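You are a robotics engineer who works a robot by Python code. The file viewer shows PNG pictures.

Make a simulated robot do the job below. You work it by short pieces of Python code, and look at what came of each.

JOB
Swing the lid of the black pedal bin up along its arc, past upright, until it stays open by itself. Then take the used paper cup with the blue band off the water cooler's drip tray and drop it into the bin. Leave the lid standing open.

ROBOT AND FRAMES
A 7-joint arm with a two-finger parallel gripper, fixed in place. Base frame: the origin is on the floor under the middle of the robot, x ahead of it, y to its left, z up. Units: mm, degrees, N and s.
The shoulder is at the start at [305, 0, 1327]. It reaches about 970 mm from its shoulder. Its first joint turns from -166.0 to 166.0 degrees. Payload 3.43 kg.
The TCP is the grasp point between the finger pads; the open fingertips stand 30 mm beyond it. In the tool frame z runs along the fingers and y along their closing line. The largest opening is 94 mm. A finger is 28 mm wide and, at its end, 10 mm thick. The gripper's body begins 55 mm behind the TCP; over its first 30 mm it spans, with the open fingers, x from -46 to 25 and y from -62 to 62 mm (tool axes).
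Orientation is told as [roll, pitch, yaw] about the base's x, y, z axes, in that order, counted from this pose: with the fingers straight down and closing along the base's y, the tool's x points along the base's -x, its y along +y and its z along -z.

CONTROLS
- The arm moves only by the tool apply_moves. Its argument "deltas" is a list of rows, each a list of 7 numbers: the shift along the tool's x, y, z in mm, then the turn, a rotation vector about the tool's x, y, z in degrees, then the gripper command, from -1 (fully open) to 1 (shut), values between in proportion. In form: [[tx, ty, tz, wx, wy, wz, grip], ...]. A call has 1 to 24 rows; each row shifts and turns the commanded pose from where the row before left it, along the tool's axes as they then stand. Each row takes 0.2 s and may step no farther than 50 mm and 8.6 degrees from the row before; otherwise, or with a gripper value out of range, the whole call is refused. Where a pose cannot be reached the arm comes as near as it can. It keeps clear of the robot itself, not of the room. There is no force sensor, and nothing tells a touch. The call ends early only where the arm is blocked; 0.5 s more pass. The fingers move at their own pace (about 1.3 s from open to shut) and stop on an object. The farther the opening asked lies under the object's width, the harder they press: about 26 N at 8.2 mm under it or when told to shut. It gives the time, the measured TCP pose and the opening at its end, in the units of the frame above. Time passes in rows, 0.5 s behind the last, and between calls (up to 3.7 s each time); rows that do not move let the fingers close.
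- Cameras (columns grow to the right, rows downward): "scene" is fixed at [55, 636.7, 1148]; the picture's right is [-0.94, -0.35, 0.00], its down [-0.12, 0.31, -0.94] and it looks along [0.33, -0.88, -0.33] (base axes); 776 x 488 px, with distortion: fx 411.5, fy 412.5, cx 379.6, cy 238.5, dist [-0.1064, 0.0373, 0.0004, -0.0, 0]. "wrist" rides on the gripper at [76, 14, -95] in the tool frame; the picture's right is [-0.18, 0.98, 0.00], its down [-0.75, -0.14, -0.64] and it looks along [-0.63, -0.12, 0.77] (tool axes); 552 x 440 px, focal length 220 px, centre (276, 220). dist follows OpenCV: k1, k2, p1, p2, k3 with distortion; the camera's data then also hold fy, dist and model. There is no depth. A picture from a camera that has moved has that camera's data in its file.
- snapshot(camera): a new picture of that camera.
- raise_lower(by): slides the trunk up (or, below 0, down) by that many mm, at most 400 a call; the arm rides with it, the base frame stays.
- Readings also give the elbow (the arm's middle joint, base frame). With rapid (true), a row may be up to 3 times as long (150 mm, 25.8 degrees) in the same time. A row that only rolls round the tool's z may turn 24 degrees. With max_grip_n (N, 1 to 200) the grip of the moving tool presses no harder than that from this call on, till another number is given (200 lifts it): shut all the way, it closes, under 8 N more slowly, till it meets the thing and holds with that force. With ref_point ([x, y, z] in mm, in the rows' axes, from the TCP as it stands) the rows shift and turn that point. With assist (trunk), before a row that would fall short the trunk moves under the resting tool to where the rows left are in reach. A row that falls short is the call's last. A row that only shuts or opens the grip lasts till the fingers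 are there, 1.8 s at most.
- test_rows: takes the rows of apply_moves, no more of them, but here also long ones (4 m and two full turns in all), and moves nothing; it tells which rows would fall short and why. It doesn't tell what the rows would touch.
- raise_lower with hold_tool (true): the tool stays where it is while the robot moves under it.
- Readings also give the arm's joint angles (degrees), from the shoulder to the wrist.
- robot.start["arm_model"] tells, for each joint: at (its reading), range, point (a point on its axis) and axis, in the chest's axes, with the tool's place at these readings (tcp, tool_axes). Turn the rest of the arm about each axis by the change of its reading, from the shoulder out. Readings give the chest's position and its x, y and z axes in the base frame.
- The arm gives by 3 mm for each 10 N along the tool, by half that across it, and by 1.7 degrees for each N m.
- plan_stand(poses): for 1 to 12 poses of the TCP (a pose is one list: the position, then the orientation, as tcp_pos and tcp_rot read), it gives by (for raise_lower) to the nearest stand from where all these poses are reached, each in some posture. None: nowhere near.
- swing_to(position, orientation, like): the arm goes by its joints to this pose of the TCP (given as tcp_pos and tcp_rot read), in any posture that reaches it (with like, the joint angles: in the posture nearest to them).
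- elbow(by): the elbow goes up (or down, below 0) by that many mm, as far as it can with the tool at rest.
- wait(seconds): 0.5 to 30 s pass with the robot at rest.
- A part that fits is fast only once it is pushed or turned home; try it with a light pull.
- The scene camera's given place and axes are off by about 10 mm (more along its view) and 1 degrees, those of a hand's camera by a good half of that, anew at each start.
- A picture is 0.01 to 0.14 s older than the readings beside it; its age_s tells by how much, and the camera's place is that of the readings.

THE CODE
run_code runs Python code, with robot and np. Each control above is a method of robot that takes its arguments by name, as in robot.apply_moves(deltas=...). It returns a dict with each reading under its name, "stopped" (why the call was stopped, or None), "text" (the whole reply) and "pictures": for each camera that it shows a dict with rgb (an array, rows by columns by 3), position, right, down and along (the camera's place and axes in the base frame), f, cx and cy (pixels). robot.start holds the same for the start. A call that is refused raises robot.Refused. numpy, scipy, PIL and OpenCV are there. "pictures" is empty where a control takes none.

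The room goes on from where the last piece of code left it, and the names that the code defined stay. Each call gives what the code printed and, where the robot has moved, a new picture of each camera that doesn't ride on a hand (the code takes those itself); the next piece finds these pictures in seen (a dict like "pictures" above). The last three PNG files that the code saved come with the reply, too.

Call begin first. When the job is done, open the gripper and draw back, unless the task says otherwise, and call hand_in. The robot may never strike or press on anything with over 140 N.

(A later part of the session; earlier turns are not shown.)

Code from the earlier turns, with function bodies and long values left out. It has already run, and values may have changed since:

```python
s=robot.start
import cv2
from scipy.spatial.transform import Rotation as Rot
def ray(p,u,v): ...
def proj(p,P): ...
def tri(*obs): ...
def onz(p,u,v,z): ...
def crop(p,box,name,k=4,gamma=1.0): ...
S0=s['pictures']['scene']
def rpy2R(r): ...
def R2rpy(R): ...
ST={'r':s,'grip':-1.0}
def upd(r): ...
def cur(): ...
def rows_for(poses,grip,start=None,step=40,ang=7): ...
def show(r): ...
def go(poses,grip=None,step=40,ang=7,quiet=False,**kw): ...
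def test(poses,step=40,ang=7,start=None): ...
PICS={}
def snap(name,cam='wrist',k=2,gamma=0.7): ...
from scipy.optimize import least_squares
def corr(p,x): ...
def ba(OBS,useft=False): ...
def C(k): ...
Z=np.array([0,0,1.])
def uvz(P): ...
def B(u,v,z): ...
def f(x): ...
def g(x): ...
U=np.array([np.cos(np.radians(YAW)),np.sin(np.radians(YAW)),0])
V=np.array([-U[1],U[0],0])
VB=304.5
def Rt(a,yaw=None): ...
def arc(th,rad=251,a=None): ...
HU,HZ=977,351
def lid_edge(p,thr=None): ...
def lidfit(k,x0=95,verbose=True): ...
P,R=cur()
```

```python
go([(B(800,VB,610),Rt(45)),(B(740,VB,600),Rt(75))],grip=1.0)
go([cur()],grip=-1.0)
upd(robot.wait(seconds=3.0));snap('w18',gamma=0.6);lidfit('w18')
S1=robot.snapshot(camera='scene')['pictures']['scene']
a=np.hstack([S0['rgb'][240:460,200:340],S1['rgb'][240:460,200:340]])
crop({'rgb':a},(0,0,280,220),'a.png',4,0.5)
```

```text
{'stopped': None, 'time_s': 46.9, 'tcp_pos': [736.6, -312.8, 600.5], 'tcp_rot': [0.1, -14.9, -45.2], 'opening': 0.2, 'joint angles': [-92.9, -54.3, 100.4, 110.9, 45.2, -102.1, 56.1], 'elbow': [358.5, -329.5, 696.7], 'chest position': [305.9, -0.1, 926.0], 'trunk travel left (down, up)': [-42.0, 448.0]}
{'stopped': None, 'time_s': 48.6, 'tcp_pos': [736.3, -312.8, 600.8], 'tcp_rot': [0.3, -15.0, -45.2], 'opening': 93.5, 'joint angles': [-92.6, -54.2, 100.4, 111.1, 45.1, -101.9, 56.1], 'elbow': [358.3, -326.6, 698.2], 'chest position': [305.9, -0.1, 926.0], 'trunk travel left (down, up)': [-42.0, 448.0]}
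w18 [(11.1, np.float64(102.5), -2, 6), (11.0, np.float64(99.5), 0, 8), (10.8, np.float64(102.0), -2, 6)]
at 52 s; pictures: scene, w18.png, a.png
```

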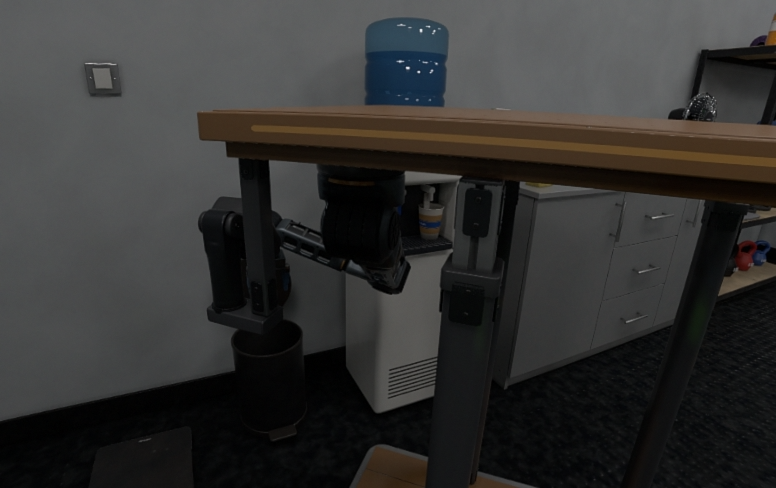

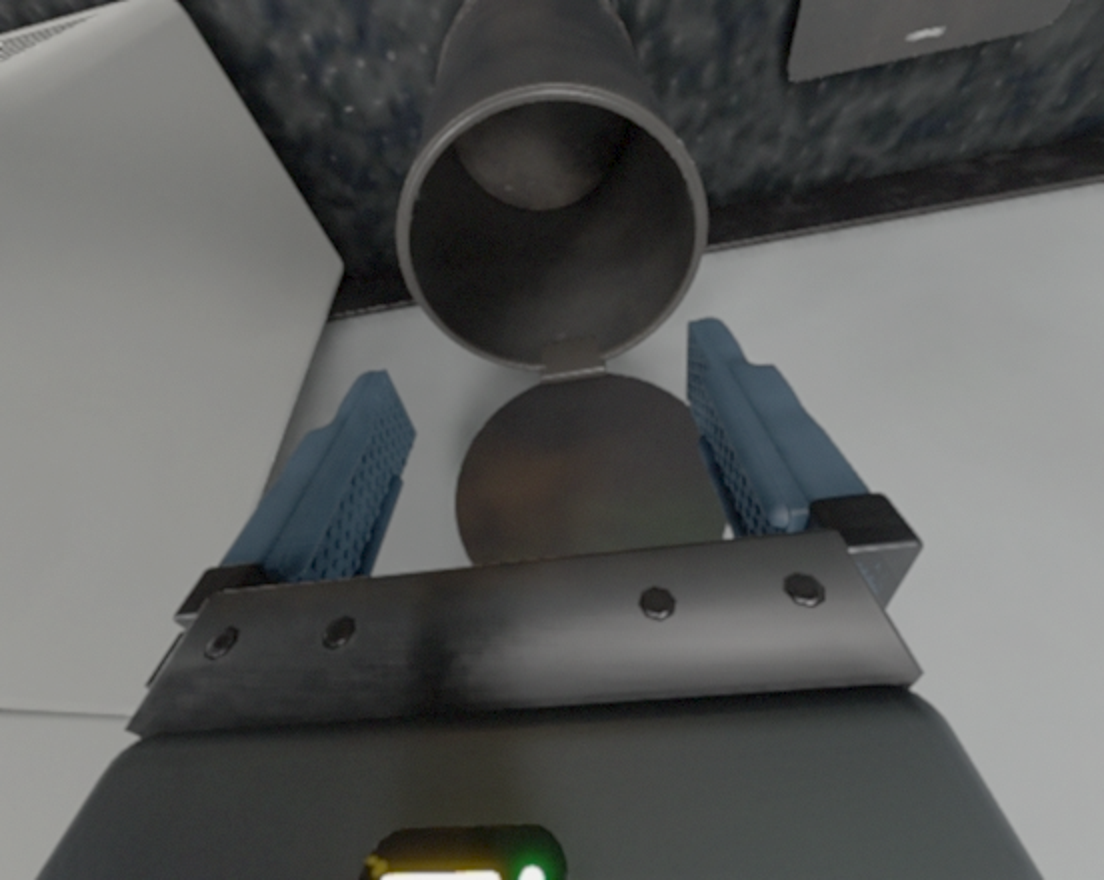

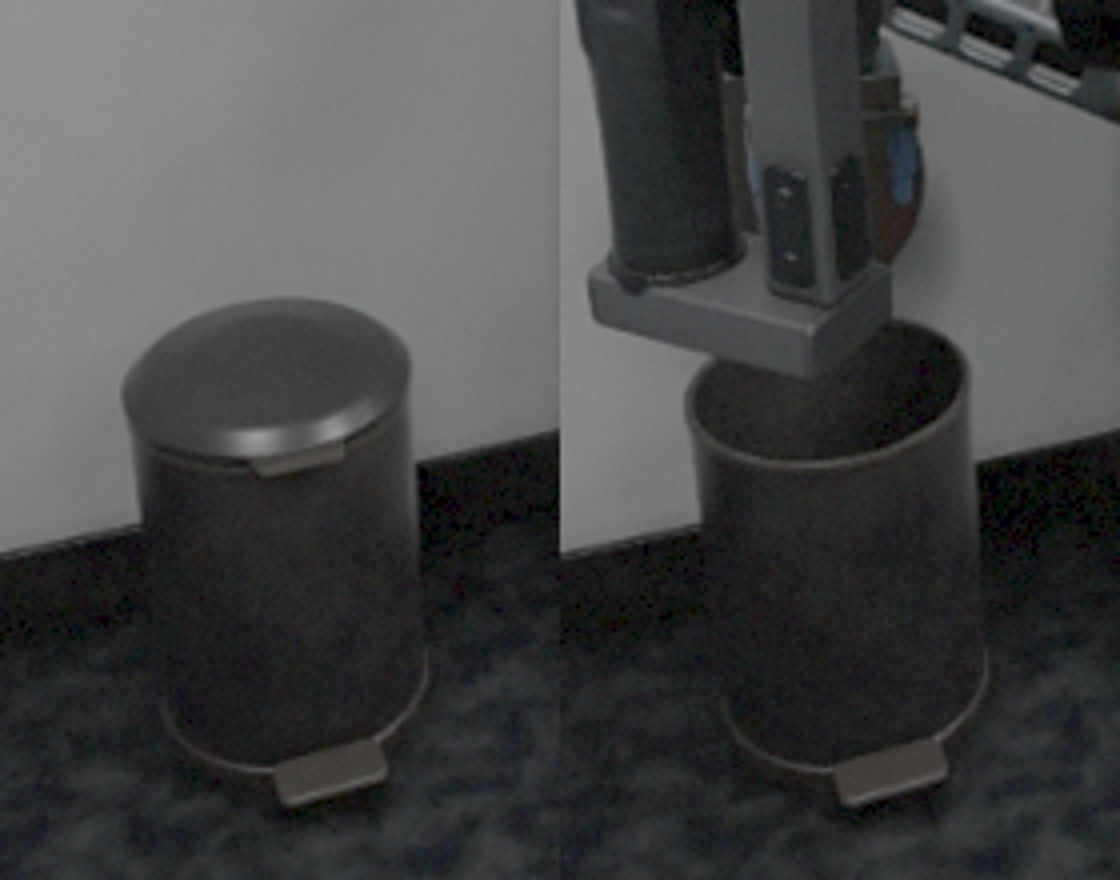

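```python
go([(B(660,VB,600),Rt(65))])
r=upd(robot.raise_lower(by=230));show(r)
def Rc(a,yaw=None): return Rt(a,yaw)@Rot.from_euler('z',180,degrees=True).as_matrix()  # camera on top
test([(B(560,100,780),Rt(55)),(B(540,-200,740),Rt(30))],step=400,ang=90)
for a in (0,15):
    print(robot.plan_stand(poses=[[*B(u,-290,715),*R2rpy(Rc(a))] for u in (600,780)])['text'])
```

```text
{'stopped': None, 'time_s': 52.7, 'tcp_pos': [681.3, -254.6, 602.5], 'tcp_rot': [-0.1, -25.0, -45.6], 'opening': 93.5, 'joint angles': [-82.6, -52.9, 86.5, 130.1, 33.7, -101.8, 66.5], 'elbow': [301.1, -323.7, 683.2], 'chest position': [305.8, -0.6, 927.6], 'trunk travel left (down, up)': [-42.0, 448.0]}
{'stopped': None, 'time_s': 56.0, 'tcp_pos': [682.7, -255.1, 831.8], 'tcp_rot': [-0.1, -24.8, -45.5], 'opening': 93.5, 'joint angles': [-82.7, -53.2, 86.5, 130.0, 34.1, -101.9, 66.7], 'elbow': [304.1, -325.8, 913.1], 'chest position': [304.9, -0.9, 1155.4], 'trunk travel left (down, up)': [-272.0, 218.0]}
2 would fall short: row 2 (row 2: the arm would meet the robot's body; short by 161.0 mm and 14.0 degrees; another posture of the arm reaches the last pose; with assist the robot looks for a place from which the rows are in reach)
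solution.py:74: UserWarning: Gimbal lock detected. Setting third angle to zero since it is not possible to uniquely determine all angles.
by: -200.0
by: -200.0
at 56 s; pictures: scene
```

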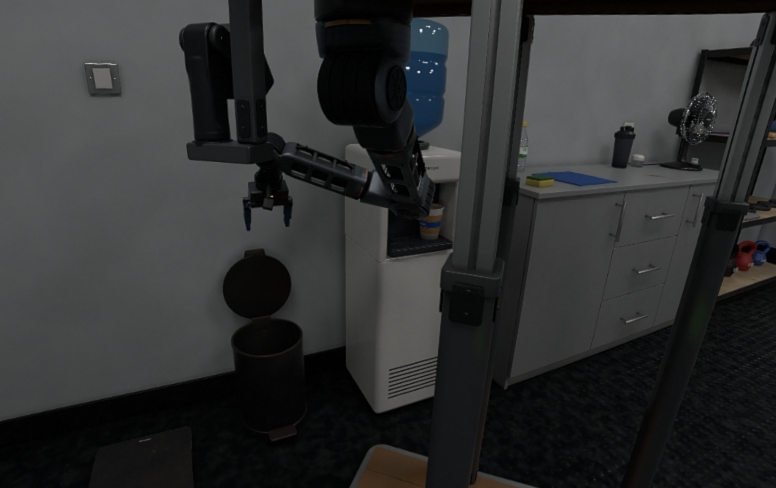

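```python
for z in (800,850,870,900,920):
    print(z,onz(S1,472,272,z),onz(S1,511,183,z),onz(S1,727,205,z))
am=s['arm_model']
def fk(q,chest):
    T=np.eye(4);pts=[]
    for i in range(7):
        p0=np.array(am['point'][i]);pts.append((T@np.r_[p0,1])[:3])
        Rj=Rot.from_rotvec(np.array(am['axis'][i])/np.linalg.norm(am['axis'][i])*np.radians(q[i]-am['at'][i])).as_matrix()
        M=np.eye(4);M[:3,:3]=Rj;M[:3,3]=p0-Rj@p0;T=T@M
    P=(T@np.r_[am['tcp'],1])[:3]+chest
    return P,T[:3,:3]@np.array(am['tool_axes']).T,np.array(pts)+chest
r=ST['r'];P,R,pts=fk(r['joint angles'],np.array(r['chest position']));print(P,R2rpy(R),pts)
lo,hi=np.array(am['range']).T
def ik(P,R,chest,q0,w=0.002):
    def f(q):
        p,Rr,_=fk(q,chest);return np.r_[p-P,3*np.degrees(Rot.from_matrix(R.T@Rr).as_rotvec()),w*(q-q0)]
    so=least_squares(f,np.clip(q0,lo+1,hi-1),bounds=(lo,hi));return so.x,np.linalg.norm(so.fun[:6])
for n,(a,b) in dict(cupb=((430,236),(78,190)),cupt=((431.5,206),(32,227))).items():
    print(n,uvz(tri((S0,*a),(C('w0'),*b))[0]))
```

```text
800 [ 148.5 -159.3  800. ] [  130.3 -1135.5   800. ] [ -641.6 -1066.    800. ]
850 [135.1 -44.9 850. ] [ 119.5 -880.9  850. ] [-541.5 -821.3  850. ]
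870 [129.7   0.8 870. ] [ 115.2 -779.   870. ] [-501.5 -723.5  870. ]
900 [121.6  69.4 900. ] [ 108.7 -626.2  900. ] [-441.5 -576.7  900. ]
920 [116.3 115.2 920. ] [ 104.4 -524.4  920. ] [-401.4 -478.8  920. ]
[ 679.5 -254.2  832.7] [ -0.1 -24.9 -45.5] [[ 303.8   -0.5 1256.5]
 [ 303.9   -0.5 1156.5]
 [ 291.6  -96.5 1084.1]
 [ 301.9 -324.   913.4]
 [ 418.4 -299.6  934.1]
 [ 619.3 -192.5 1018.6]
 [ 639.9 -213.5  955.1]]
cupb [ 779.5 -260.4  660.9]
cupt [ 779.9 -260.9  770.3]
at 56 s; pictures: none, as the robot has not moved
```

```python
import warnings;warnings.filterwarnings('ignore')
def clear(pts):
    segs=[(pts[1],pts[3]),(pts[3],pts[5])]
    sm=np.vstack([a+(b-a)*np.linspace(0,1,15)[:,None] for a,b in segs])
    leg=np.min(np.linalg.norm(sm[:,:2]-[100,-250],axis=1))
    u=sm@U;v=sm@V
    cool=np.min(np.hypot(np.maximum(700-u,0),np.maximum(np.maximum(v+40,-360-v),0)))
    return round(leg),round(cool)
rng=np.random.default_rng(0)
def sols(P,R,cz,n=40):
    out=[]
    for i in range(n):
        q,e=ik(P,R,np.array([305,0,cz]),rng.uniform(lo,hi))
        if e<1:
            pts=fk(q,np.array([305,0,cz]))[2];out.append((q,pts[3],clear(pts)))
    out.sort(key=lambda o:-min(o[2]))
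    return out
for cz in (1000,1150):
  for u in (620,780):
    print(cz,u)
    for o in sols(B(u,-260+(780-u)*0.27,715),Rc(10,-60),cz,30)[:7]: print('  ',o)
```

```text
1000 620
   (array([  49.8,   66.9,  110.5,  109.6, -164. ,  104. , -102.9]), array([ 511.6, -302.2,  830.5]), (187, 195))
   (array([ 44.4,  48.5,  97.7, 109.6,  32.1, -95.3,  96.6]), array([ 490.1, -236.1,  730.5]), (186, 236))
   (array([  43.6,   41.7,   92.7,  109.6, -143. ,   91. ,  -77.2]), array([ 470.6, -211.8,  699.5]), (184, 252))
   (array([-134.5,  -27. , -101.1,  109.6, -134.1,   80.2,  -64.9]), array([ 410. , -162. ,  645.9]), (173, 275))
   (array([  55.8,   16.7,   60.2,  109.6, -128.8,   71. ,  -56.6]), array([ 351.9, -130. ,  621. ]), (156, 275))
   (array([  72.9,   99.1,  141.7,  109.6,  157.6,  101.4, -147.9]), array([ 399.3, -391.5, 1034.8]), (187, 149))
   (array([  64.5,   13.5,   48.6,  109.6, -127.2,   67.6,  -53.7]), array([ 329.3, -120.1,  615.6]), (148, 275))
1000 780
   (array([-107.9,  -30. , -147. ,   84.1, -134.8,   54.8,  -57.8]), array([ 354.7, -224.9,  668.8]), (239, 115))
   (array([ 95.4,  26.8,  -1.8,  84.1,  50.9, -45.2, 133.3]), array([ 285. , -215.6,  659.4]), (182, 115))
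   (array([ 51.8,  48.7,  77.2,  84.1,  29.8, -70.3,  99.7]), array([ 465.2, -265.6,  742.1]), (304, 115))
   (array([-107.9,  -30. , -147. ,   84.1,   45.2,  -54.8,  122.2]), array([ 354.7, -224.8,  668.7]), (239, 115))
   (array([105.8,  27.6, -16.9,  84.1,  52.7, -41. , 138.2]), array([ 255.3, -214.4,  661.6]), (156, 115))
   (array([  67.5,   95.4,  139.5,   84.1,  164. ,   77.5, -137.2]), array([ 435.3, -382.3, 1009.3]), (274, 115))
   (array([-107.9,  -30. , -147. ,   84.1, -134.8,   54.8,  -57.8]), array([ 354.7, -224.9,  668.8]), (239, 115))
1150 620
   (array([  43.4,   36.2,  101.2,   90.3, -134.9,   81.6,  -95. ]), array([ 446.3, -186.6,  821.7]), (180, 267))
   (array([ 50. ,  11.3,  66.5,  90.3,  64.8, -58.6, 101.9]), array([337.5, -95. , 759.2]), (147, 275))
   (array([-126.1,   -9.9, -119.1,   90.3,   65.9,  -57. ,  102.8]), array([328.4, -90.7, 757.6]), (143, 275))
   (array([-121.6,   -8.7, -125.1,   90.3, -113.1,   55.6,  -76.5]), array([320.6, -87.3, 756.4]), (140, 275))
   (array([-115.5,   -7.6, -132.7,   90.3,   67.8,  -54.1,  104.3]), array([312.6, -84. , 755.4]), (137, 275))
   (array([ 70.9,   6.9,  39.8,  90.3,  68.6, -53. , 104.8]), array([306.2, -81.5, 754.8]), (135, 275))
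   (array([ 101.9,    5.5,    5. ,   90.3, -109. ,   49.3,  -73.4]), array([285.1, -74.4, 753.9]), (127, 275))
1150 780
   (array([ 75.3,  78.1, 147. ,  62. , -12.4, -72. ,  34.9]), array([ 382. , -379.7, 1036.1]), (250, 115))
   (array([-104.7,  -28.1, -147. ,   62. , -115.5,   44.2,  -85. ]), array([ 339.2, -216.7,  811.4]), (227, 115))
   (array([-106.8,  -28.8, -143.1,   62. , -116.9,   45.4,  -85.8]), array([ 345.6, -218.5,  813.3]), (232, 115))
   (array([ 75.3,  78.1, 147. ,  62. , -12.4, -72. ,  34.9]), array([ 382. , -379.7, 1036.1]), (250, 115))
   (array([ 71.4,  29.5,  40.6,  62. ,  61.6, -46.5,  93.4]), array([ 351.7, -220.3,  815.3]), (236, 115))
   (array([ 68.7,  30.8,  46.3,  62. ,  59.4, -48.3,  92. ]), array([ 361.3, -223.7,  819. ]), (244, 115))
   (array([-104.7,  -28.1, -147. ,   62. ,   64.5,  -44.2,   95. ]), array([ 339.3, -216.6,  811.4]), (227, 115))
at 56 s; pictures: none, as the robot has not moved
```

```python
ch=np.array(ST['r']['chest position']);qc=np.array(ST['r']['joint angles'])
for P,R in [(np.array([560,-250,720.]),Rc(30,-55)),(np.array([560,-200,680.]),Rc(40,-50))]:
  for q0 in ([30,35,70,100,50,-65,100],[30,35,70,100,-130,65,-80],[-150,-35,-110,100,50,-65,100]):
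    q,e=ik(P,R,ch,np.array(q0,float));pts=fk(q,ch)[2];print(P,q,round(e,2),pts[3],clear(pts))
q0=np.array([30,35,70,100,50,-65,100.])
q,e=ik(np.array([560,-250,720.]),Rc(30,-55),ch,q0)
for t in np.linspace(0,1,9):
    P,R,pts=fk(qc+(q-qc)*t,ch);print(uvz(P),P,pts[3],clear(pts))
```

```text
[ 560. -250.  720.] [-41.6  63.1 147.  132.1  33.2 -55.9  92.3] 0.0 [575.9 212.  945.3] (322, 421)
[ 560. -250.  720.] [ 106.8  -46.   -32.5  132.1 -164.    41.   -46.3] 0.0 [401.5 248.9 853.2] (322, 421)
[ 560. -250.  720.] [-164.    30.1 -147.   131.1   30.7  -50.7  172. ] 87.12 [131.3  26.8 791.5] (225, 319)
[ 560. -200.  680.] [-63.2  55.  147.  131.5  14.1 -49.9 119.9] 5.61 [463.4 267.6 898.7] (322, 443)
[ 560. -200.  680.] [ 113.3  -53.5  -31.4  131.4 -164.    48.7  -58.2] 0.0 [442.9 270.6 890.2] (322, 446)
[ 560. -200.  680.] [-164.    29.2 -147.   130.1   35.8  -64.6  172. ] 100.86 [137.2  25.1 788.6] (226, 315)
[658.7 304.1 832.7] [ 679.5 -254.2  832.7] [ 301.9 -324.   913.4] (202, 248)
[662.5 326.2 835.6] [ 697.8 -241.5  835.6] [ 287.5 -256.8  843.8] (188, 290)
[674.4 327.7 846. ] [ 707.3 -248.9  846. ] [ 288.7 -175.9  792.2] (203, 305)
[687.1 308.4 853.6] [ 702.5 -271.5  853.6] [307.4 -88.4 761.5] (263, 283)
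[692.2 274.  850.1] [ 681.6 -299.3  850.1] [343.1  -1.7 753.7] (322, 272)
[683.3 235.7 831.5] [ 648.1 -319.9  831.5] [393.2  77.1 769.5] (322, 282)
[657.9 206.8 798.8] [ 609.8 -322.2  798.8] [453.  141.7 808.2] (322, 314)
[618.6 199.7 758.3] [ 577.1 -299.2  758.3] [516.3 187.5 867.8] (322, 362)
[571.6 222.2 720. ] [ 560. -250.  720.] [575.9 212.  945.3] (322, 421)
at 56 s; pictures: none, as the robot has not moved
```

```python
PA,RA=B(480,230,700),Rt(85)
test([(PA,RA)])
qa,e=ik(PA,RA,ch,qc);print(qa,e)
PB,RB=B(470,-80,700),Rc(70,-60)
for q0 in ([30,45,90,110,30,-95,100],[40,40,80,110,-20,-95,100]):
    qb,e=ik(PB,RB,ch,np.array(q0,float),w=0.01);print(qb,e)
for t in np.linspace(0,1,9):
    P,R,pts=fk(qa+(qb-qa)*t,ch);print(uvz(P),P,pts[3],clear(pts))
```

```text
6 every row is in reach
[-56.8 -57.3  52.  136.9  36.9 -90.6  69.4] 7.76271890311191e-05
[  14.5   31.6  110.1  124.1  -11.2 -104.3  106.8] 0.001803736491725639
[  20.8   41.5  111.9  124.1  -18.6 -101.3   95.3] 0.0017559138503802532
[480. 230. 700.] [ 501.1 -179.4  700. ] [ 151.4 -290.2  918.7] (65, 329)
[540.3 233.8 720.4] [ 546.2 -219.6  720.4] [ 144.6 -221.7  857.4] (53, 328)
[594.4 199.7 746.6] [ 560.  -282.   746.6] [ 163.8 -153.2  808.9] (116, 294)
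[626.9 135.3 769.1] [ 537.1 -350.4  769.1] [206.9 -94.2 775. ] (189, 251)
[628.6  56.6 780.1] [ 482.4 -407.   780.1] [268.6 -52.9 756.8] (246, 218)
[600.5 -16.8 775.8] [ 410.4 -438.7  775.8] [341.1 -34.7 755. ] (262, 211)
[553.2 -68.2 756.9] [ 340.7 -441.1  756.9] [415.1 -42.1 769.6] (237, 232)
[503.8 -88.7 728.7] [ 291.3 -420.4  728.7] [481.  -73.9 800.1] (194, 267)
[470. -80. 700.] [ 273.7 -390.3  700. ] [ 530.5 -125.4  845.3] (160, 290)
at 56 s; pictures: scene
```

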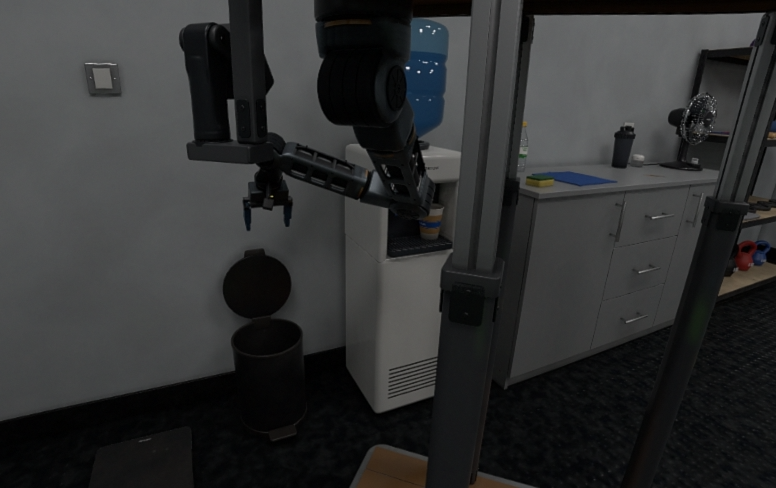

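```python
PA=np.array([620,-140,645.]);RA=Rt(85)
go([(PA,RA)])
ch=np.array(ST['r']['chest position']);qa=np.array(ST['r']['joint angles'])
RB=Rc(80,-45)
for q0 in ([-50,20,90,115,-10,-105,120],[-50,25,90,115,-10,-105,-120]):
    qb,e=ik(PA,RB,ch,np.array(q0,float),w=0.01);print(qb,e)
    for t in np.linspace(0,1,6):
        P,R,pts=fk(qa+(qb-qa)*t,ch);print('  ',uvz(P),P,pts[3],clear(pts))
```

```text
{'stopped': None, 'time_s': 58.3, 'tcp_pos': [621.3, -141.4, 644.9], 'tcp_rot': [0.0, -5.3, -45.2], 'opening': 93.5, 'joint angles': [-74.4, -41.8, 61.9, 120.3, 31.0, -94.2, 69.2], 'elbow': [269.8, -252.2, 846.5], 'chest position': [304.9, -0.7, 1155.5], 'trunk travel left (down, up)': [-272.0, 218.0]}
[-63.1  42.6 121.2 121.7 -31.4 -86.1 155.1] 0.0028259420319952456
   [536.2 339.7 646.5] [ 618.6 -142.2  646.5] [ 268.8 -255.   844.1] (169, 322)
   [591.1 403.7 689.9] [ 702.7 -136.2  689.9] [ 290.8 -164.   786.7] (209, 380)
   [636.  410.5 723.5] [ 739.1 -163.3  723.5] [322.4 -63.9 757.4] (290, 422)
   [650.  380.7 724.7] [ 727.8 -194.3  724.7] [361.7  37.5 757.9] (322, 417)
   [617.6 347.7 691.9] [ 681.6 -194.4  691.9] [405.8 132.6 788.2] (322, 411)
   [535.6 342.2 645. ] [ 620. -140.  645.] [450.8 214.4 846.6] (322, 431)
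[ -47.5  -21.3   53.3  121.7   10.4 -100.9 -135.2] 0.0028657313167589145
   [536.2 339.7 646.5] [ 618.6 -142.2  646.5] [ 268.8 -255.   844.1] (169, 322)
   [530.4 336.4 640.1] [ 612.2 -140.4  640.1] [ 253.1 -228.1  826. ] (155, 346)
   [527.  335.9 636.7] [ 609.4 -138.4  636.7] [ 242.6 -199.6  809.8] (151, 367)
   [526.6 337.2 636.4] [ 610.1 -137.1  636.4] [ 237.4 -170.3  795.4] (159, 385)
   [529.4 339.6 639.2] [ 613.8 -137.4  639.2] [ 237.7 -141.2  783.1] (176, 400)
   [535.6 342.2 645. ] [ 620. -140.  645.] [ 243.2 -113.2  772.8] (198, 411)
at 58 s; pictures: scene
```

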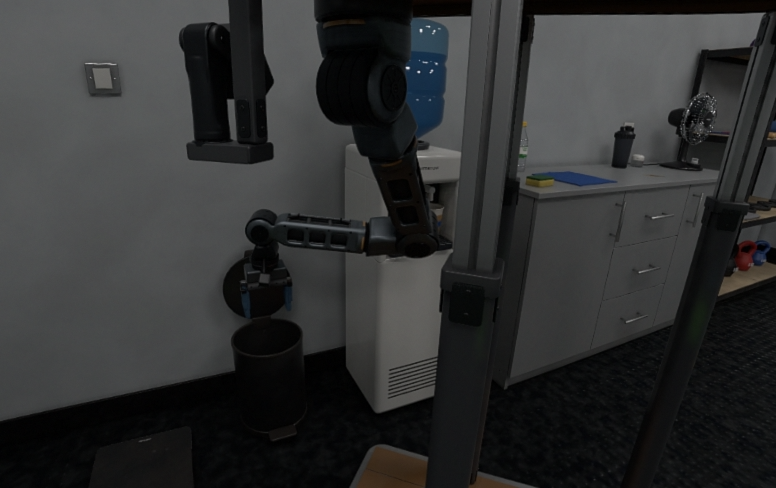

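```python
RB=Rt(85)
qb,e=ik(PA,RB,ch,np.array([-55,20,100,120,-15,-98,10.]),w=0.01);print(qb,e)
for t in np.linspace(0,1,6):
    P,R,pts=fk(qa+(qb-qa)*t,ch);print('  ',uvz(P),P,pts[3],clear(pts))
if e<1 and qb[1]>10:
    r=upd(robot.swing_to(position=PA.tolist(),orientation=R2rpy(RB).tolist(),like=qb.tolist()));show(r)
```

```text
[ -74.9   25.5  117.8  119.8  -22.7 -101.    -6.7] 0.0017608649901686767
   [536.2 339.7 646.5] [ 618.6 -142.2  646.5] [ 268.8 -255.   844.1] (169, 322)
   [582.7 390.9 682.7] [ 687.7 -139.3  682.7] [ 291.7 -185.   796.8] (202, 366)
   [616.  402.7 708.4] [ 719.5 -154.5  708.4] [ 315.2 -106.9  766.4] (258, 409)
   [625.2 386.8 710. ] [ 714.7 -172.3  710. ] [338.1 -24.  754.1] (322, 428)
   [600.4 360.8 685.4] [ 678.8 -173.   685.4] [359.4  60.2 760.4] (322, 420)
   [535.6 342.2 645. ] [ 620. -140.  645.] [378.4 142.  785.2] (322, 423)
{'stopped': None, 'time_s': 61.9, 'tcp_pos': [619.1, -140.3, 646.1], 'tcp_rot': [0.1, -5.3, -45.4], 'opening': 93.5, 'joint angles': [-73.4, 27.2, 118.0, 120.4, -23.8, -100.2, -8.9], 'elbow': [384.3, 148.2, 789.4], 'chest position': [306.3, 1.1, 1155.1], 'trunk travel left (down, up)': [-272.0, 218.0]}
at 62 s; pictures: scene
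```

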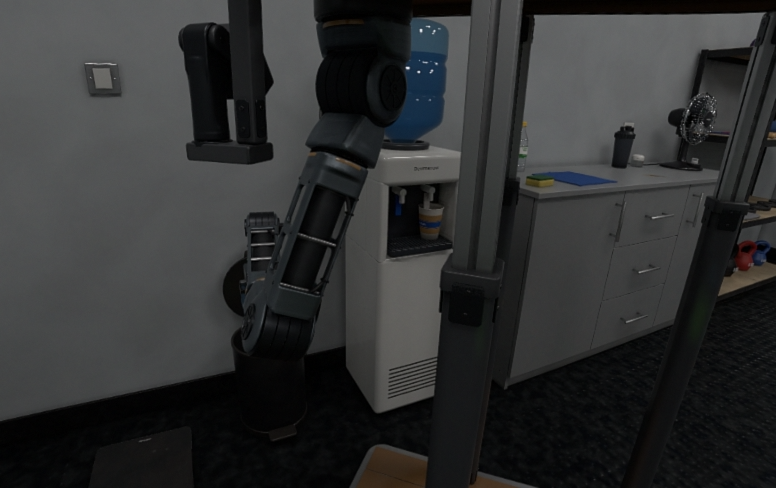

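```python
path=[(B(530,100,660),Rt(75,-65)),(B(520,-100,680),Rt(55,-70))]
r=test(path,step=400,ang=90)
if 'every row' in r['text']:
    go(path);snap('w19')
```

```text
2 every row is in reach
{'stopped': None, 'time_s': 65.2, 'tcp_pos': [297.5, -441.1, 678.8], 'tcp_rot': [-0.5, -34.8, -69.7], 'opening': 93.5, 'joint angles': [-21.3, 13.0, 128.4, 119.1, 11.4, -83.5, -38.9], 'elbow': [380.7, -5.5, 756.2], 'chest position': [306.8, 0.3, 1155.7], 'trunk travel left (down, up)': [-272.0, 218.0]}
at 65 s; pictures: scene, w19.png
```

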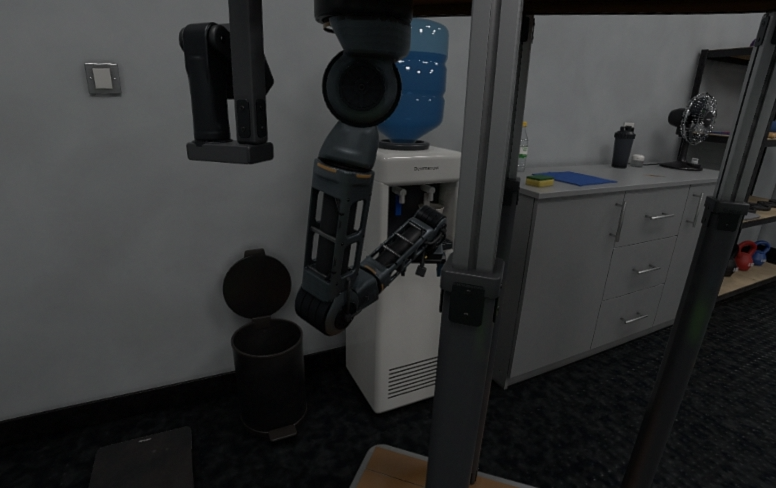

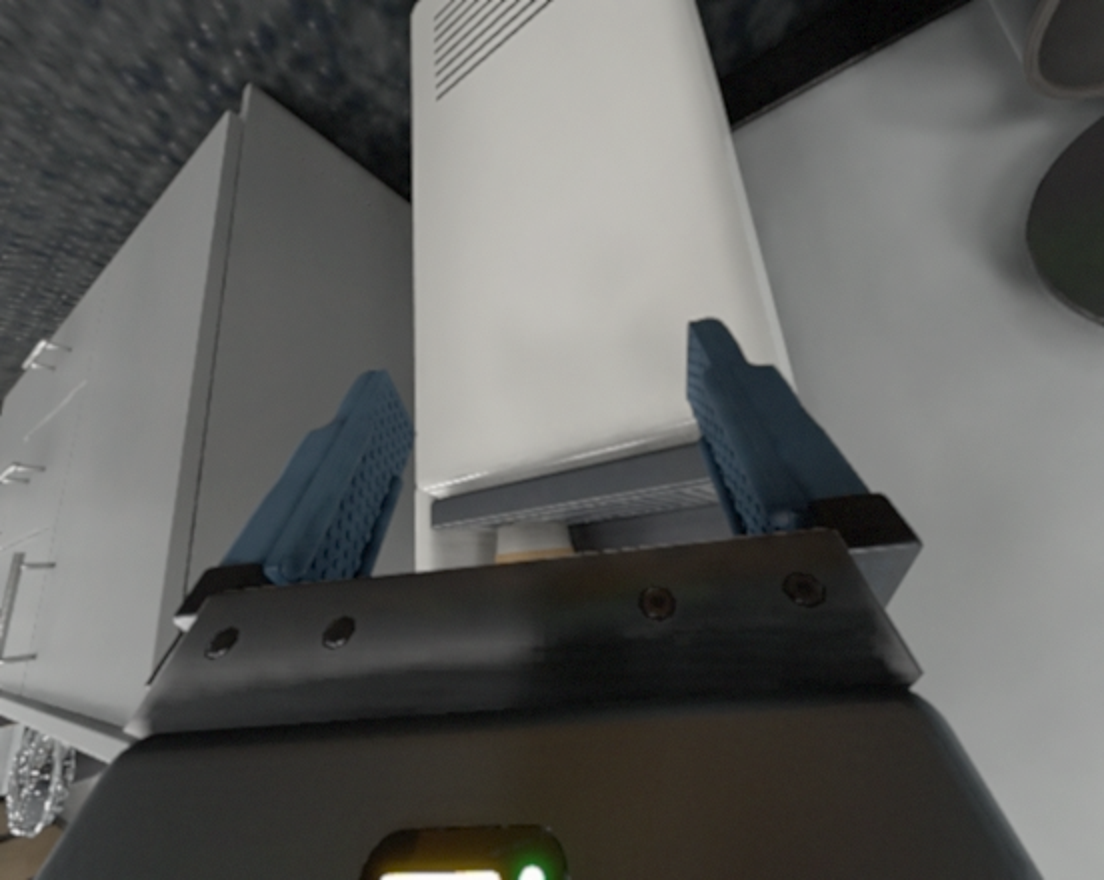

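```python
path=[(B(590,-150,770),Rt(30,-62))]
r=test(path,step=400,ang=90)
if 'every row' in r['text']:
    go(path);snap('w20',gamma=0.8)
path=[(B(610,-255,770),Rt(25,-48))]
r=test(path,step=400,ang=90)
if 'every row' in r['text']:
    go(path);snap('w21',gamma=0.8)
```

```text
1 every row is in reach
{'stopped': None, 'time_s': 67.0, 'tcp_pos': [306.4, -525.9, 770.2], 'tcp_rot': [0.3, -59.8, -62.1], 'opening': 93.5, 'joint angles': [-18.3, -0.1, 121.0, 115.8, 37.6, -68.5, -39.1], 'elbow': [295.4, -38.3, 753.5], 'chest position': [306.7, 0.1, 1155.7], 'trunk travel left (down, up)': [-272.0, 218.0]}
1 every row is in reach
{'stopped': None, 'time_s': 70.8, 'tcp_pos': [249.1, -612.6, 771.1], 'tcp_rot': [0.1, -65.2, -48.2], 'opening': 93.5, 'joint angles': [-43.3, -19.2, 146.3, 90.5, 63.7, -66.2, -57.2], 'elbow': [200.0, -126.6, 797.4], 'chest position': [305.8, 0.0, 1163.0], 'trunk travel left (down, up)': [-272.0, 218.0]}
at 71 s; pictures: scene, w20.png, w21.png
```

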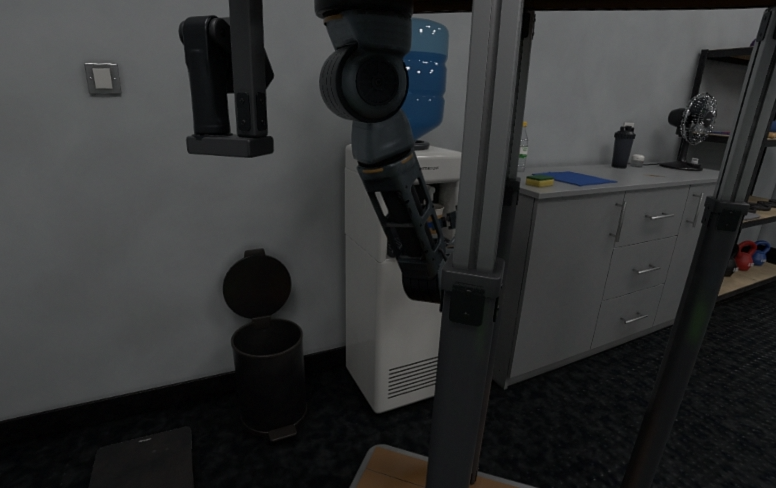

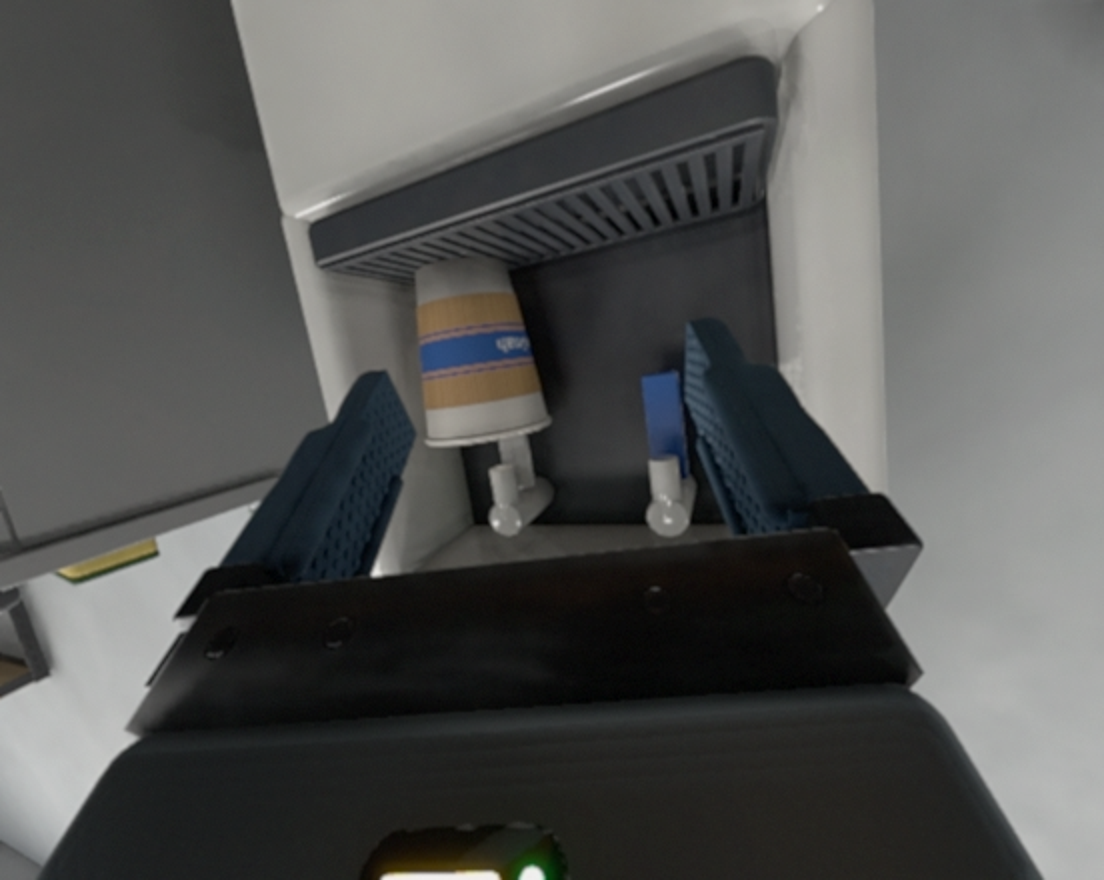

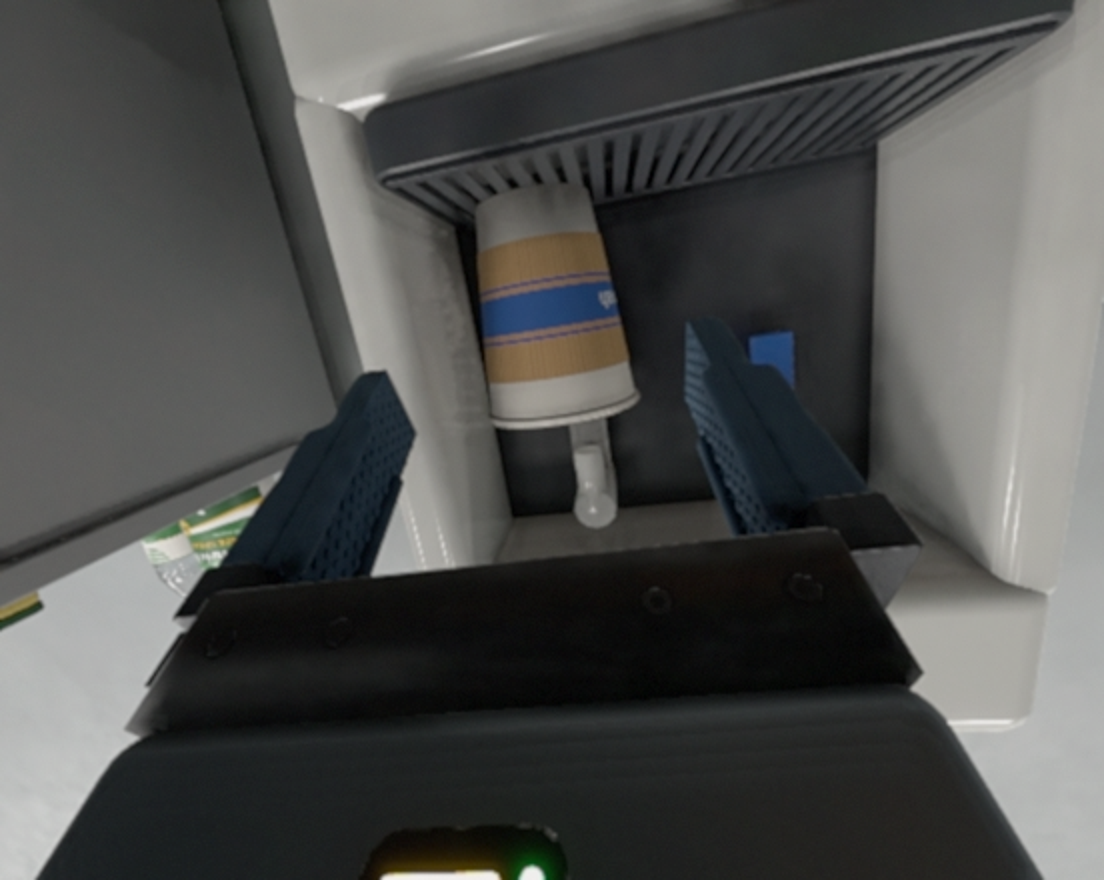

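```python
F={'ball':dict(w20=(505,520),w21=(595,510)),'spouttip':dict(w20=(501,467),w21=(588,449)),
'trayL':dict(w20=(319,265),w21=(381,183),w19=(433,529),w0=(96,290)),'trayR':dict(w20=(775,120),w21=(1070,13)),
'backTL':dict(w20=(473,524),w21=(512,517)),'backBR':dict(w20=(766,203),w21=(877,147)),'blue':dict(w20=(642,376),w21=(749,337)),
'rim':dict(w20=(488,432),w21=(565,409),w0=(62,452)),'base':dict(w20=(461,268),w21=(531,199)),'seamL':dict(w20=(284,215),w21=(297,97),w19=(416,487))}
for n,o in F.items():
    X,e=tri(*[(C(k),u/2,v/2) for k,(u,v) in o.items()]);print(n,uvz(X),e);F[n]=X
for k,a,b,n in [('w20',(425,443),(551,422),'rim'),('w21',(491,423),(640,396),'rim'),('w20',(416,272),(506,262),'base'),('w21',(476,207),(587,190),'base')]:
    o,d1=ray(C(k),a[0]/2,a[1]/2);_,d2=ray(C(k),b[0]/2,b[1]/2)
    print(n,2*np.linalg.norm(F[n]-o)*np.sin(np.arccos(d1@d2)/2))
r=ST['r'];print(clear(fk(r['joint angles'],np.array(r['chest position']))[2]))
crop(PICS['w0'],(0,130,160,310),'a.png',5,0.8)
```

```text
ball [ 730.9 -249.3  848.3] [1.3, 1.3]
spouttip [ 737.2 -248.7  813. ] [1.4, 1.4]
trayL [ 681.8 -309.9  675.9] [1.7, 2.6, 0.7, 0.8]
trayR [679.7 -78.4 676.3] [0.2, 0.2]
backTL [ 789.2 -316.1  874.4] [1.3, 1.3]
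backBR [789.8 -73.1 678.2] [1.3, 1.3]
blue [ 762.3 -151.6  766.4] [1.4, 1.4]
rim [ 737.4 -256.5  787.7] [2.7, 2.6, 1.4]
base [ 753.6 -260.8  677.3] [0.5, 0.5]
seamL [ 696.6 -344.2  634.9] [1.0, 1.4, 2.3]
rim 84.73146446938783
rim 83.52000130291201
base 59.803317127585096
base 59.26730485304476
(73, 277)
at 71 s; pictures: a.png
```

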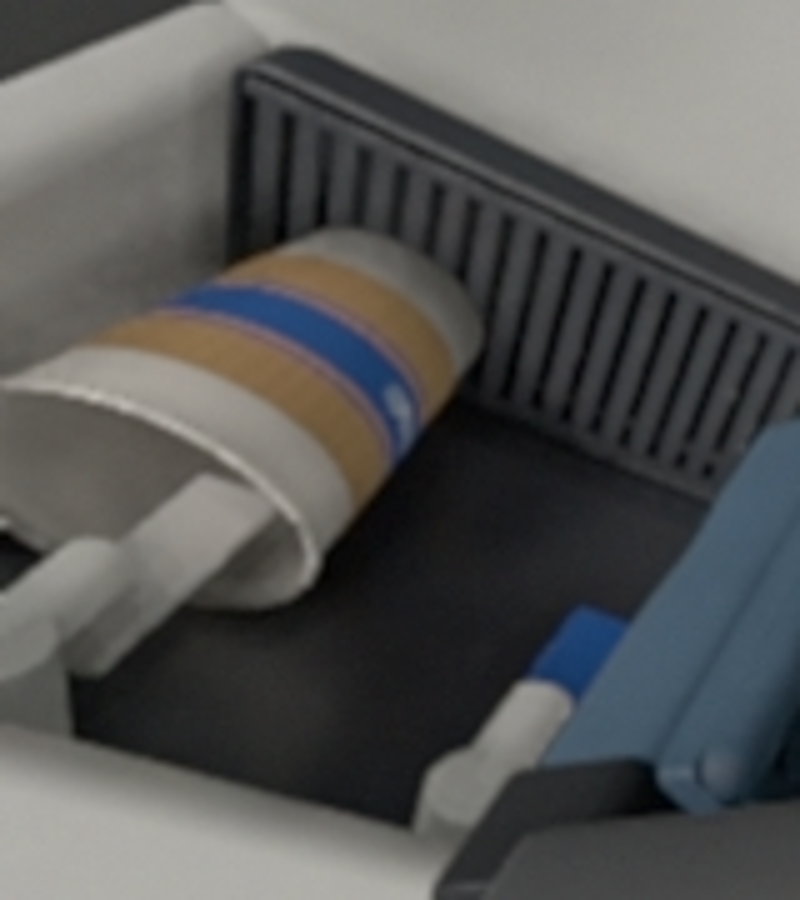

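```python
PA,RA=B(520,-130,780),Rt(45,-65)
r=test([(PA,RA)],step=400,ang=90)
go([(PA,RA)])
ch=np.array(ST['r']['chest position']);qa=np.array(ST['r']['joint angles'])
for q0 in ([30,25,95,120,20,-90,-70],[30,35,95,120,10,-95,-70],[40,20,70,120,20,-90,-70]):
    qb,e=ik(PA,RA,ch,np.array(q0,float),w=0.01);print(qb,e)
    for t in np.linspace(0,1,5):
        P,R,pts=fk(qa+(qb-qa)*t,ch);print('  ',uvz(P),P,pts[3],clear(pts))
```

```text
1 every row is in reach
{'stopped': None, 'time_s': 72.7, 'tcp_pos': [270.6, -459.6, 779.0], 'tcp_rot': [0.3, -45.1, -65.2], 'opening': 93.5, 'joint angles': [-17.5, 3.3, 125.7, 126.6, 27.0, -89.5, -35.5], 'elbow': [315.2, -31.9, 753.5], 'chest position': [305.7, -0.3, 1155.3], 'trunk travel left (down, up)': [-272.0, 218.0]}
[ 22.1  28.7 102.9 126.6  12.8 -99.3 -62.4] 0.000702804042684936
   [ 516.5 -130.7  779.3] [ 270.4 -459.1  779.3] [315.  -30.1 753. ] (128, 321)
   [ 506.4 -119.1  759.3] [ 271.6 -443.7  759.3] [357.2 -27.2 756.1] (130, 326)
   [ 506.3 -112.6  752.9] [ 276.1 -439.   752.9] [398.9 -39.4 764.8] (132, 325)
   [ 512.5 -115.4  760. ] [ 278.4 -445.5  760. ] [435.4 -66.  779.2] (136, 321)
   [ 520. -130.  780.] [ 273.4 -461.1  780. ] [ 462.6 -105.   798.9] (137, 314)
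[  24.7   34.4  104.4  126.6    9.2 -100.5  -69. ] 0.0005176279017311868
   [ 516.5 -130.7  779.3] [ 270.4 -459.1  779.3] [315.  -30.1 753. ] (128, 321)
   [ 503.5 -116.8  754.5] [ 271.2 -440.   754.5] [366.7 -26.5 757.4] (129, 327)
   [ 503.4 -108.5  746.5] [ 277.  -434.1  746.5] [417.1 -42.6 770. ] (132, 326)
   [ 511.2 -111.9  755.4] [ 280.1 -442.1  755.4] [459.6 -77.  790.6] (136, 321)
   [ 520. -130.  780.] [ 273.4 -461.1  780. ] [ 488.6 -126.3  818.8] (137, 307)
[ 41.7  -3.7  61.9 126.6  28.7 -86.3 -29.1] 0.003803690683429106
   [ 516.5 -130.7  779.3] [ 270.4 -459.1  779.3] [315.  -30.1 753. ] (128, 321)
   [ 522.8 -137.5  790.4] [ 270.  -468.3  790.4] [304.4 -36.9 753.4] (129, 316)
   [ 524.4 -140.3  794.1] [ 269.1 -471.4  794.1] [292.9 -37.3 753.6] (128, 315)
   [ 522.9 -138.1  790.3] [ 269.6 -468.8  790.3] [282.8 -31.6 753.6] (127, 315)
   [ 520. -130.  780.] [ 273.4 -461.1  780. ] [276.4 -20.7 753.3] (126, 317)
at 73 s; pictures: scene
```

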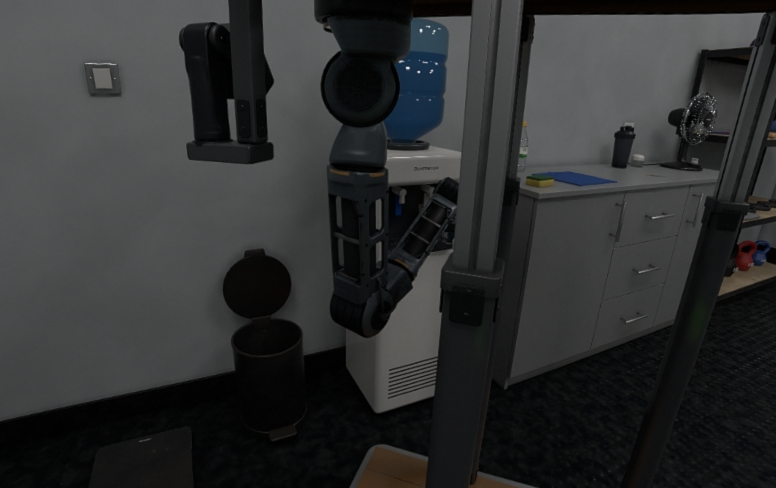

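```python
qb,e=ik(PA,RA,ch,np.array([30,35,95,120,10,-95,-70.]),w=0.01)
r=upd(robot.swing_to(position=PA.tolist(),orientation=R2rpy(RA).tolist(),like=qb.tolist()));show(r)
def clr():
    r=ST['r'];print('uvz',uvz(cur()[0]),'clear',clear(fk(r['joint angles'],np.array(r['chest position']))[2]))
path=[(B(620,-170,850),Rt(52,-62))]
r=test(path,step=400,ang=90)
if 'every row' in r['text']:
    go(path);clr();snap('w22',gamma=0.8)
```

```text
{'stopped': None, 'time_s': 74.9, 'tcp_pos': [274.1, -460.7, 779.4], 'tcp_rot': [-0.1, -44.6, -64.9], 'opening': 93.5, 'joint angles': [23.4, 31.1, 103.2, 126.6, 11.0, -100.1, -65.2], 'elbow': [474.5, -115.6, 809.4], 'chest position': [305.8, -0.4, 1155.3], 'trunk travel left (down, up)': [-272.0, 218.0]}
1 every row is in reach
{'stopped': None, 'time_s': 76.2, 'tcp_pos': [312.7, -562.3, 851.3], 'tcp_rot': [0.2, -38.4, -62.1], 'opening': 93.5, 'joint angles': [43.1, 41.3, 73.7, 115.3, -7.6, -105.2, -61.7], 'elbow': [480.1, -214.4, 860.6], 'chest position': [305.8, -0.8, 1155.3], 'trunk travel left (down, up)': [-272.0, 218.0]}
uvz [ 619.6 -173.3  851.3] clear (248, 203)
at 76 s; pictures: scene, w22.png
```

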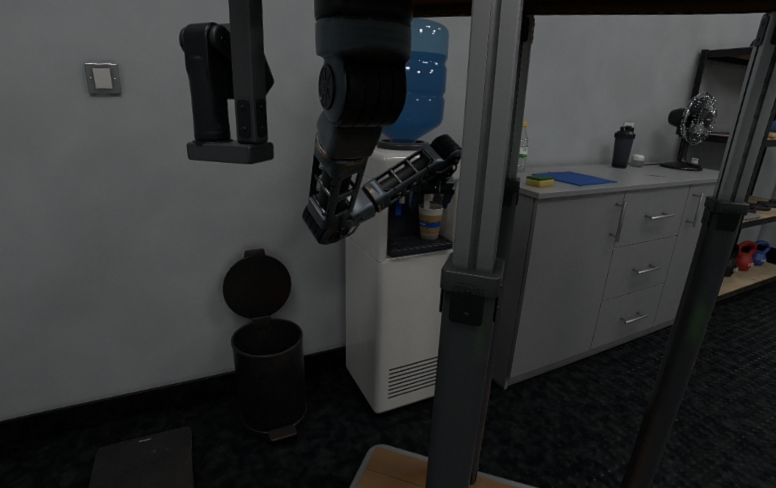

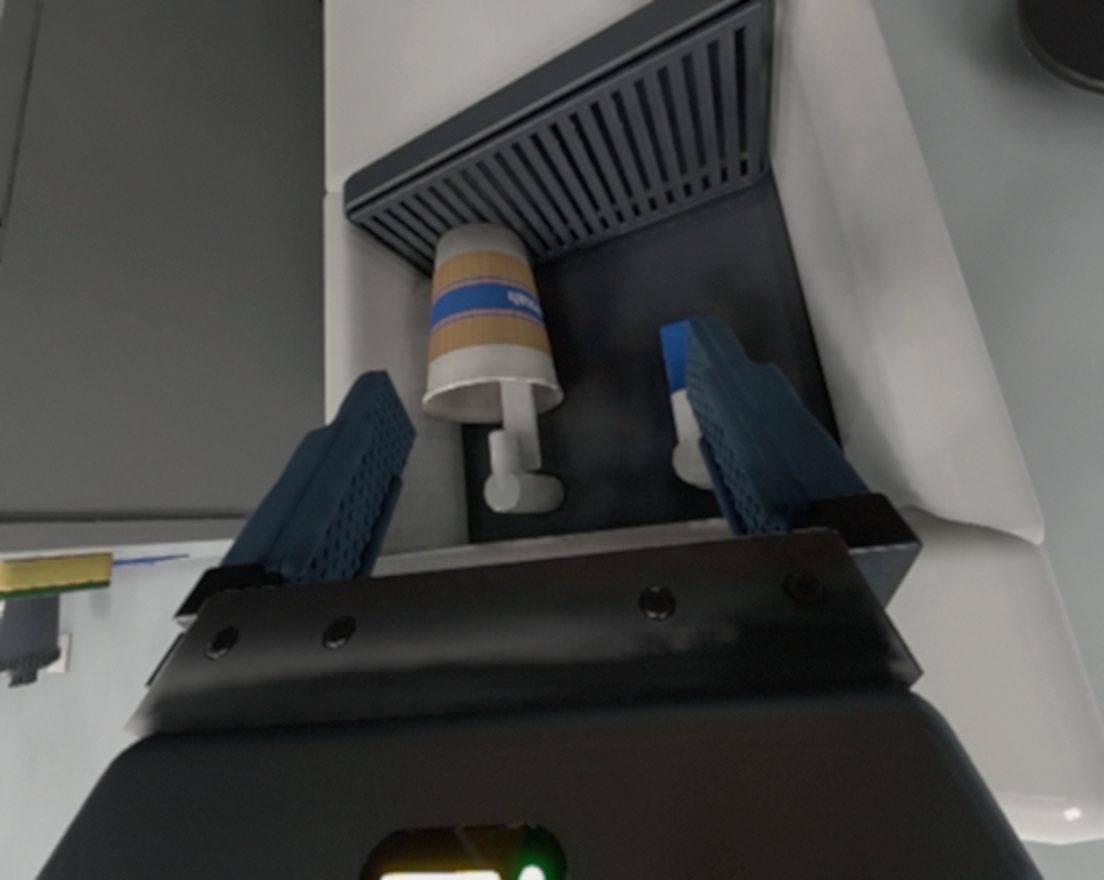

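```python
r=upd(robot.raise_lower(by=70));clr();snap('w23',gamma=0.8)
path=[(B(620,-255,905),Rt(45,-48))]
r=test(path,step=400,ang=90)
if 'every row' in r['text']:
    go(path);clr();snap('w24',gamma=0.8)
crop(PICS['w23'],(190,50,330,220),'a.png',6,0.8)
crop(PICS['w24'],(200,40,360,210),'b.png',6,0.8)
```

```text
uvz [ 619.8 -171.5  920.6] clear (250, 202)
1 every row is in reach
{'stopped': None, 'time_s': 79.3, 'tcp_pos': [252.3, -623.6, 906.6], 'tcp_rot': [-0.1, -45.0, -48.1], 'opening': 93.5, 'joint angles': [62.4, 45.5, 68.6, 97.1, 2.6, -107.0, -78.1], 'elbow': [409.7, -278.2, 952.9], 'chest position': [305.3, -2.3, 1226.0], 'trunk travel left (down, up)': [-342.0, 148.0]}
uvz [ 620.7 -259.3  906.6] clear (233, 216)
at 79 s; pictures: scene, w24.png, a.png, b.png
```

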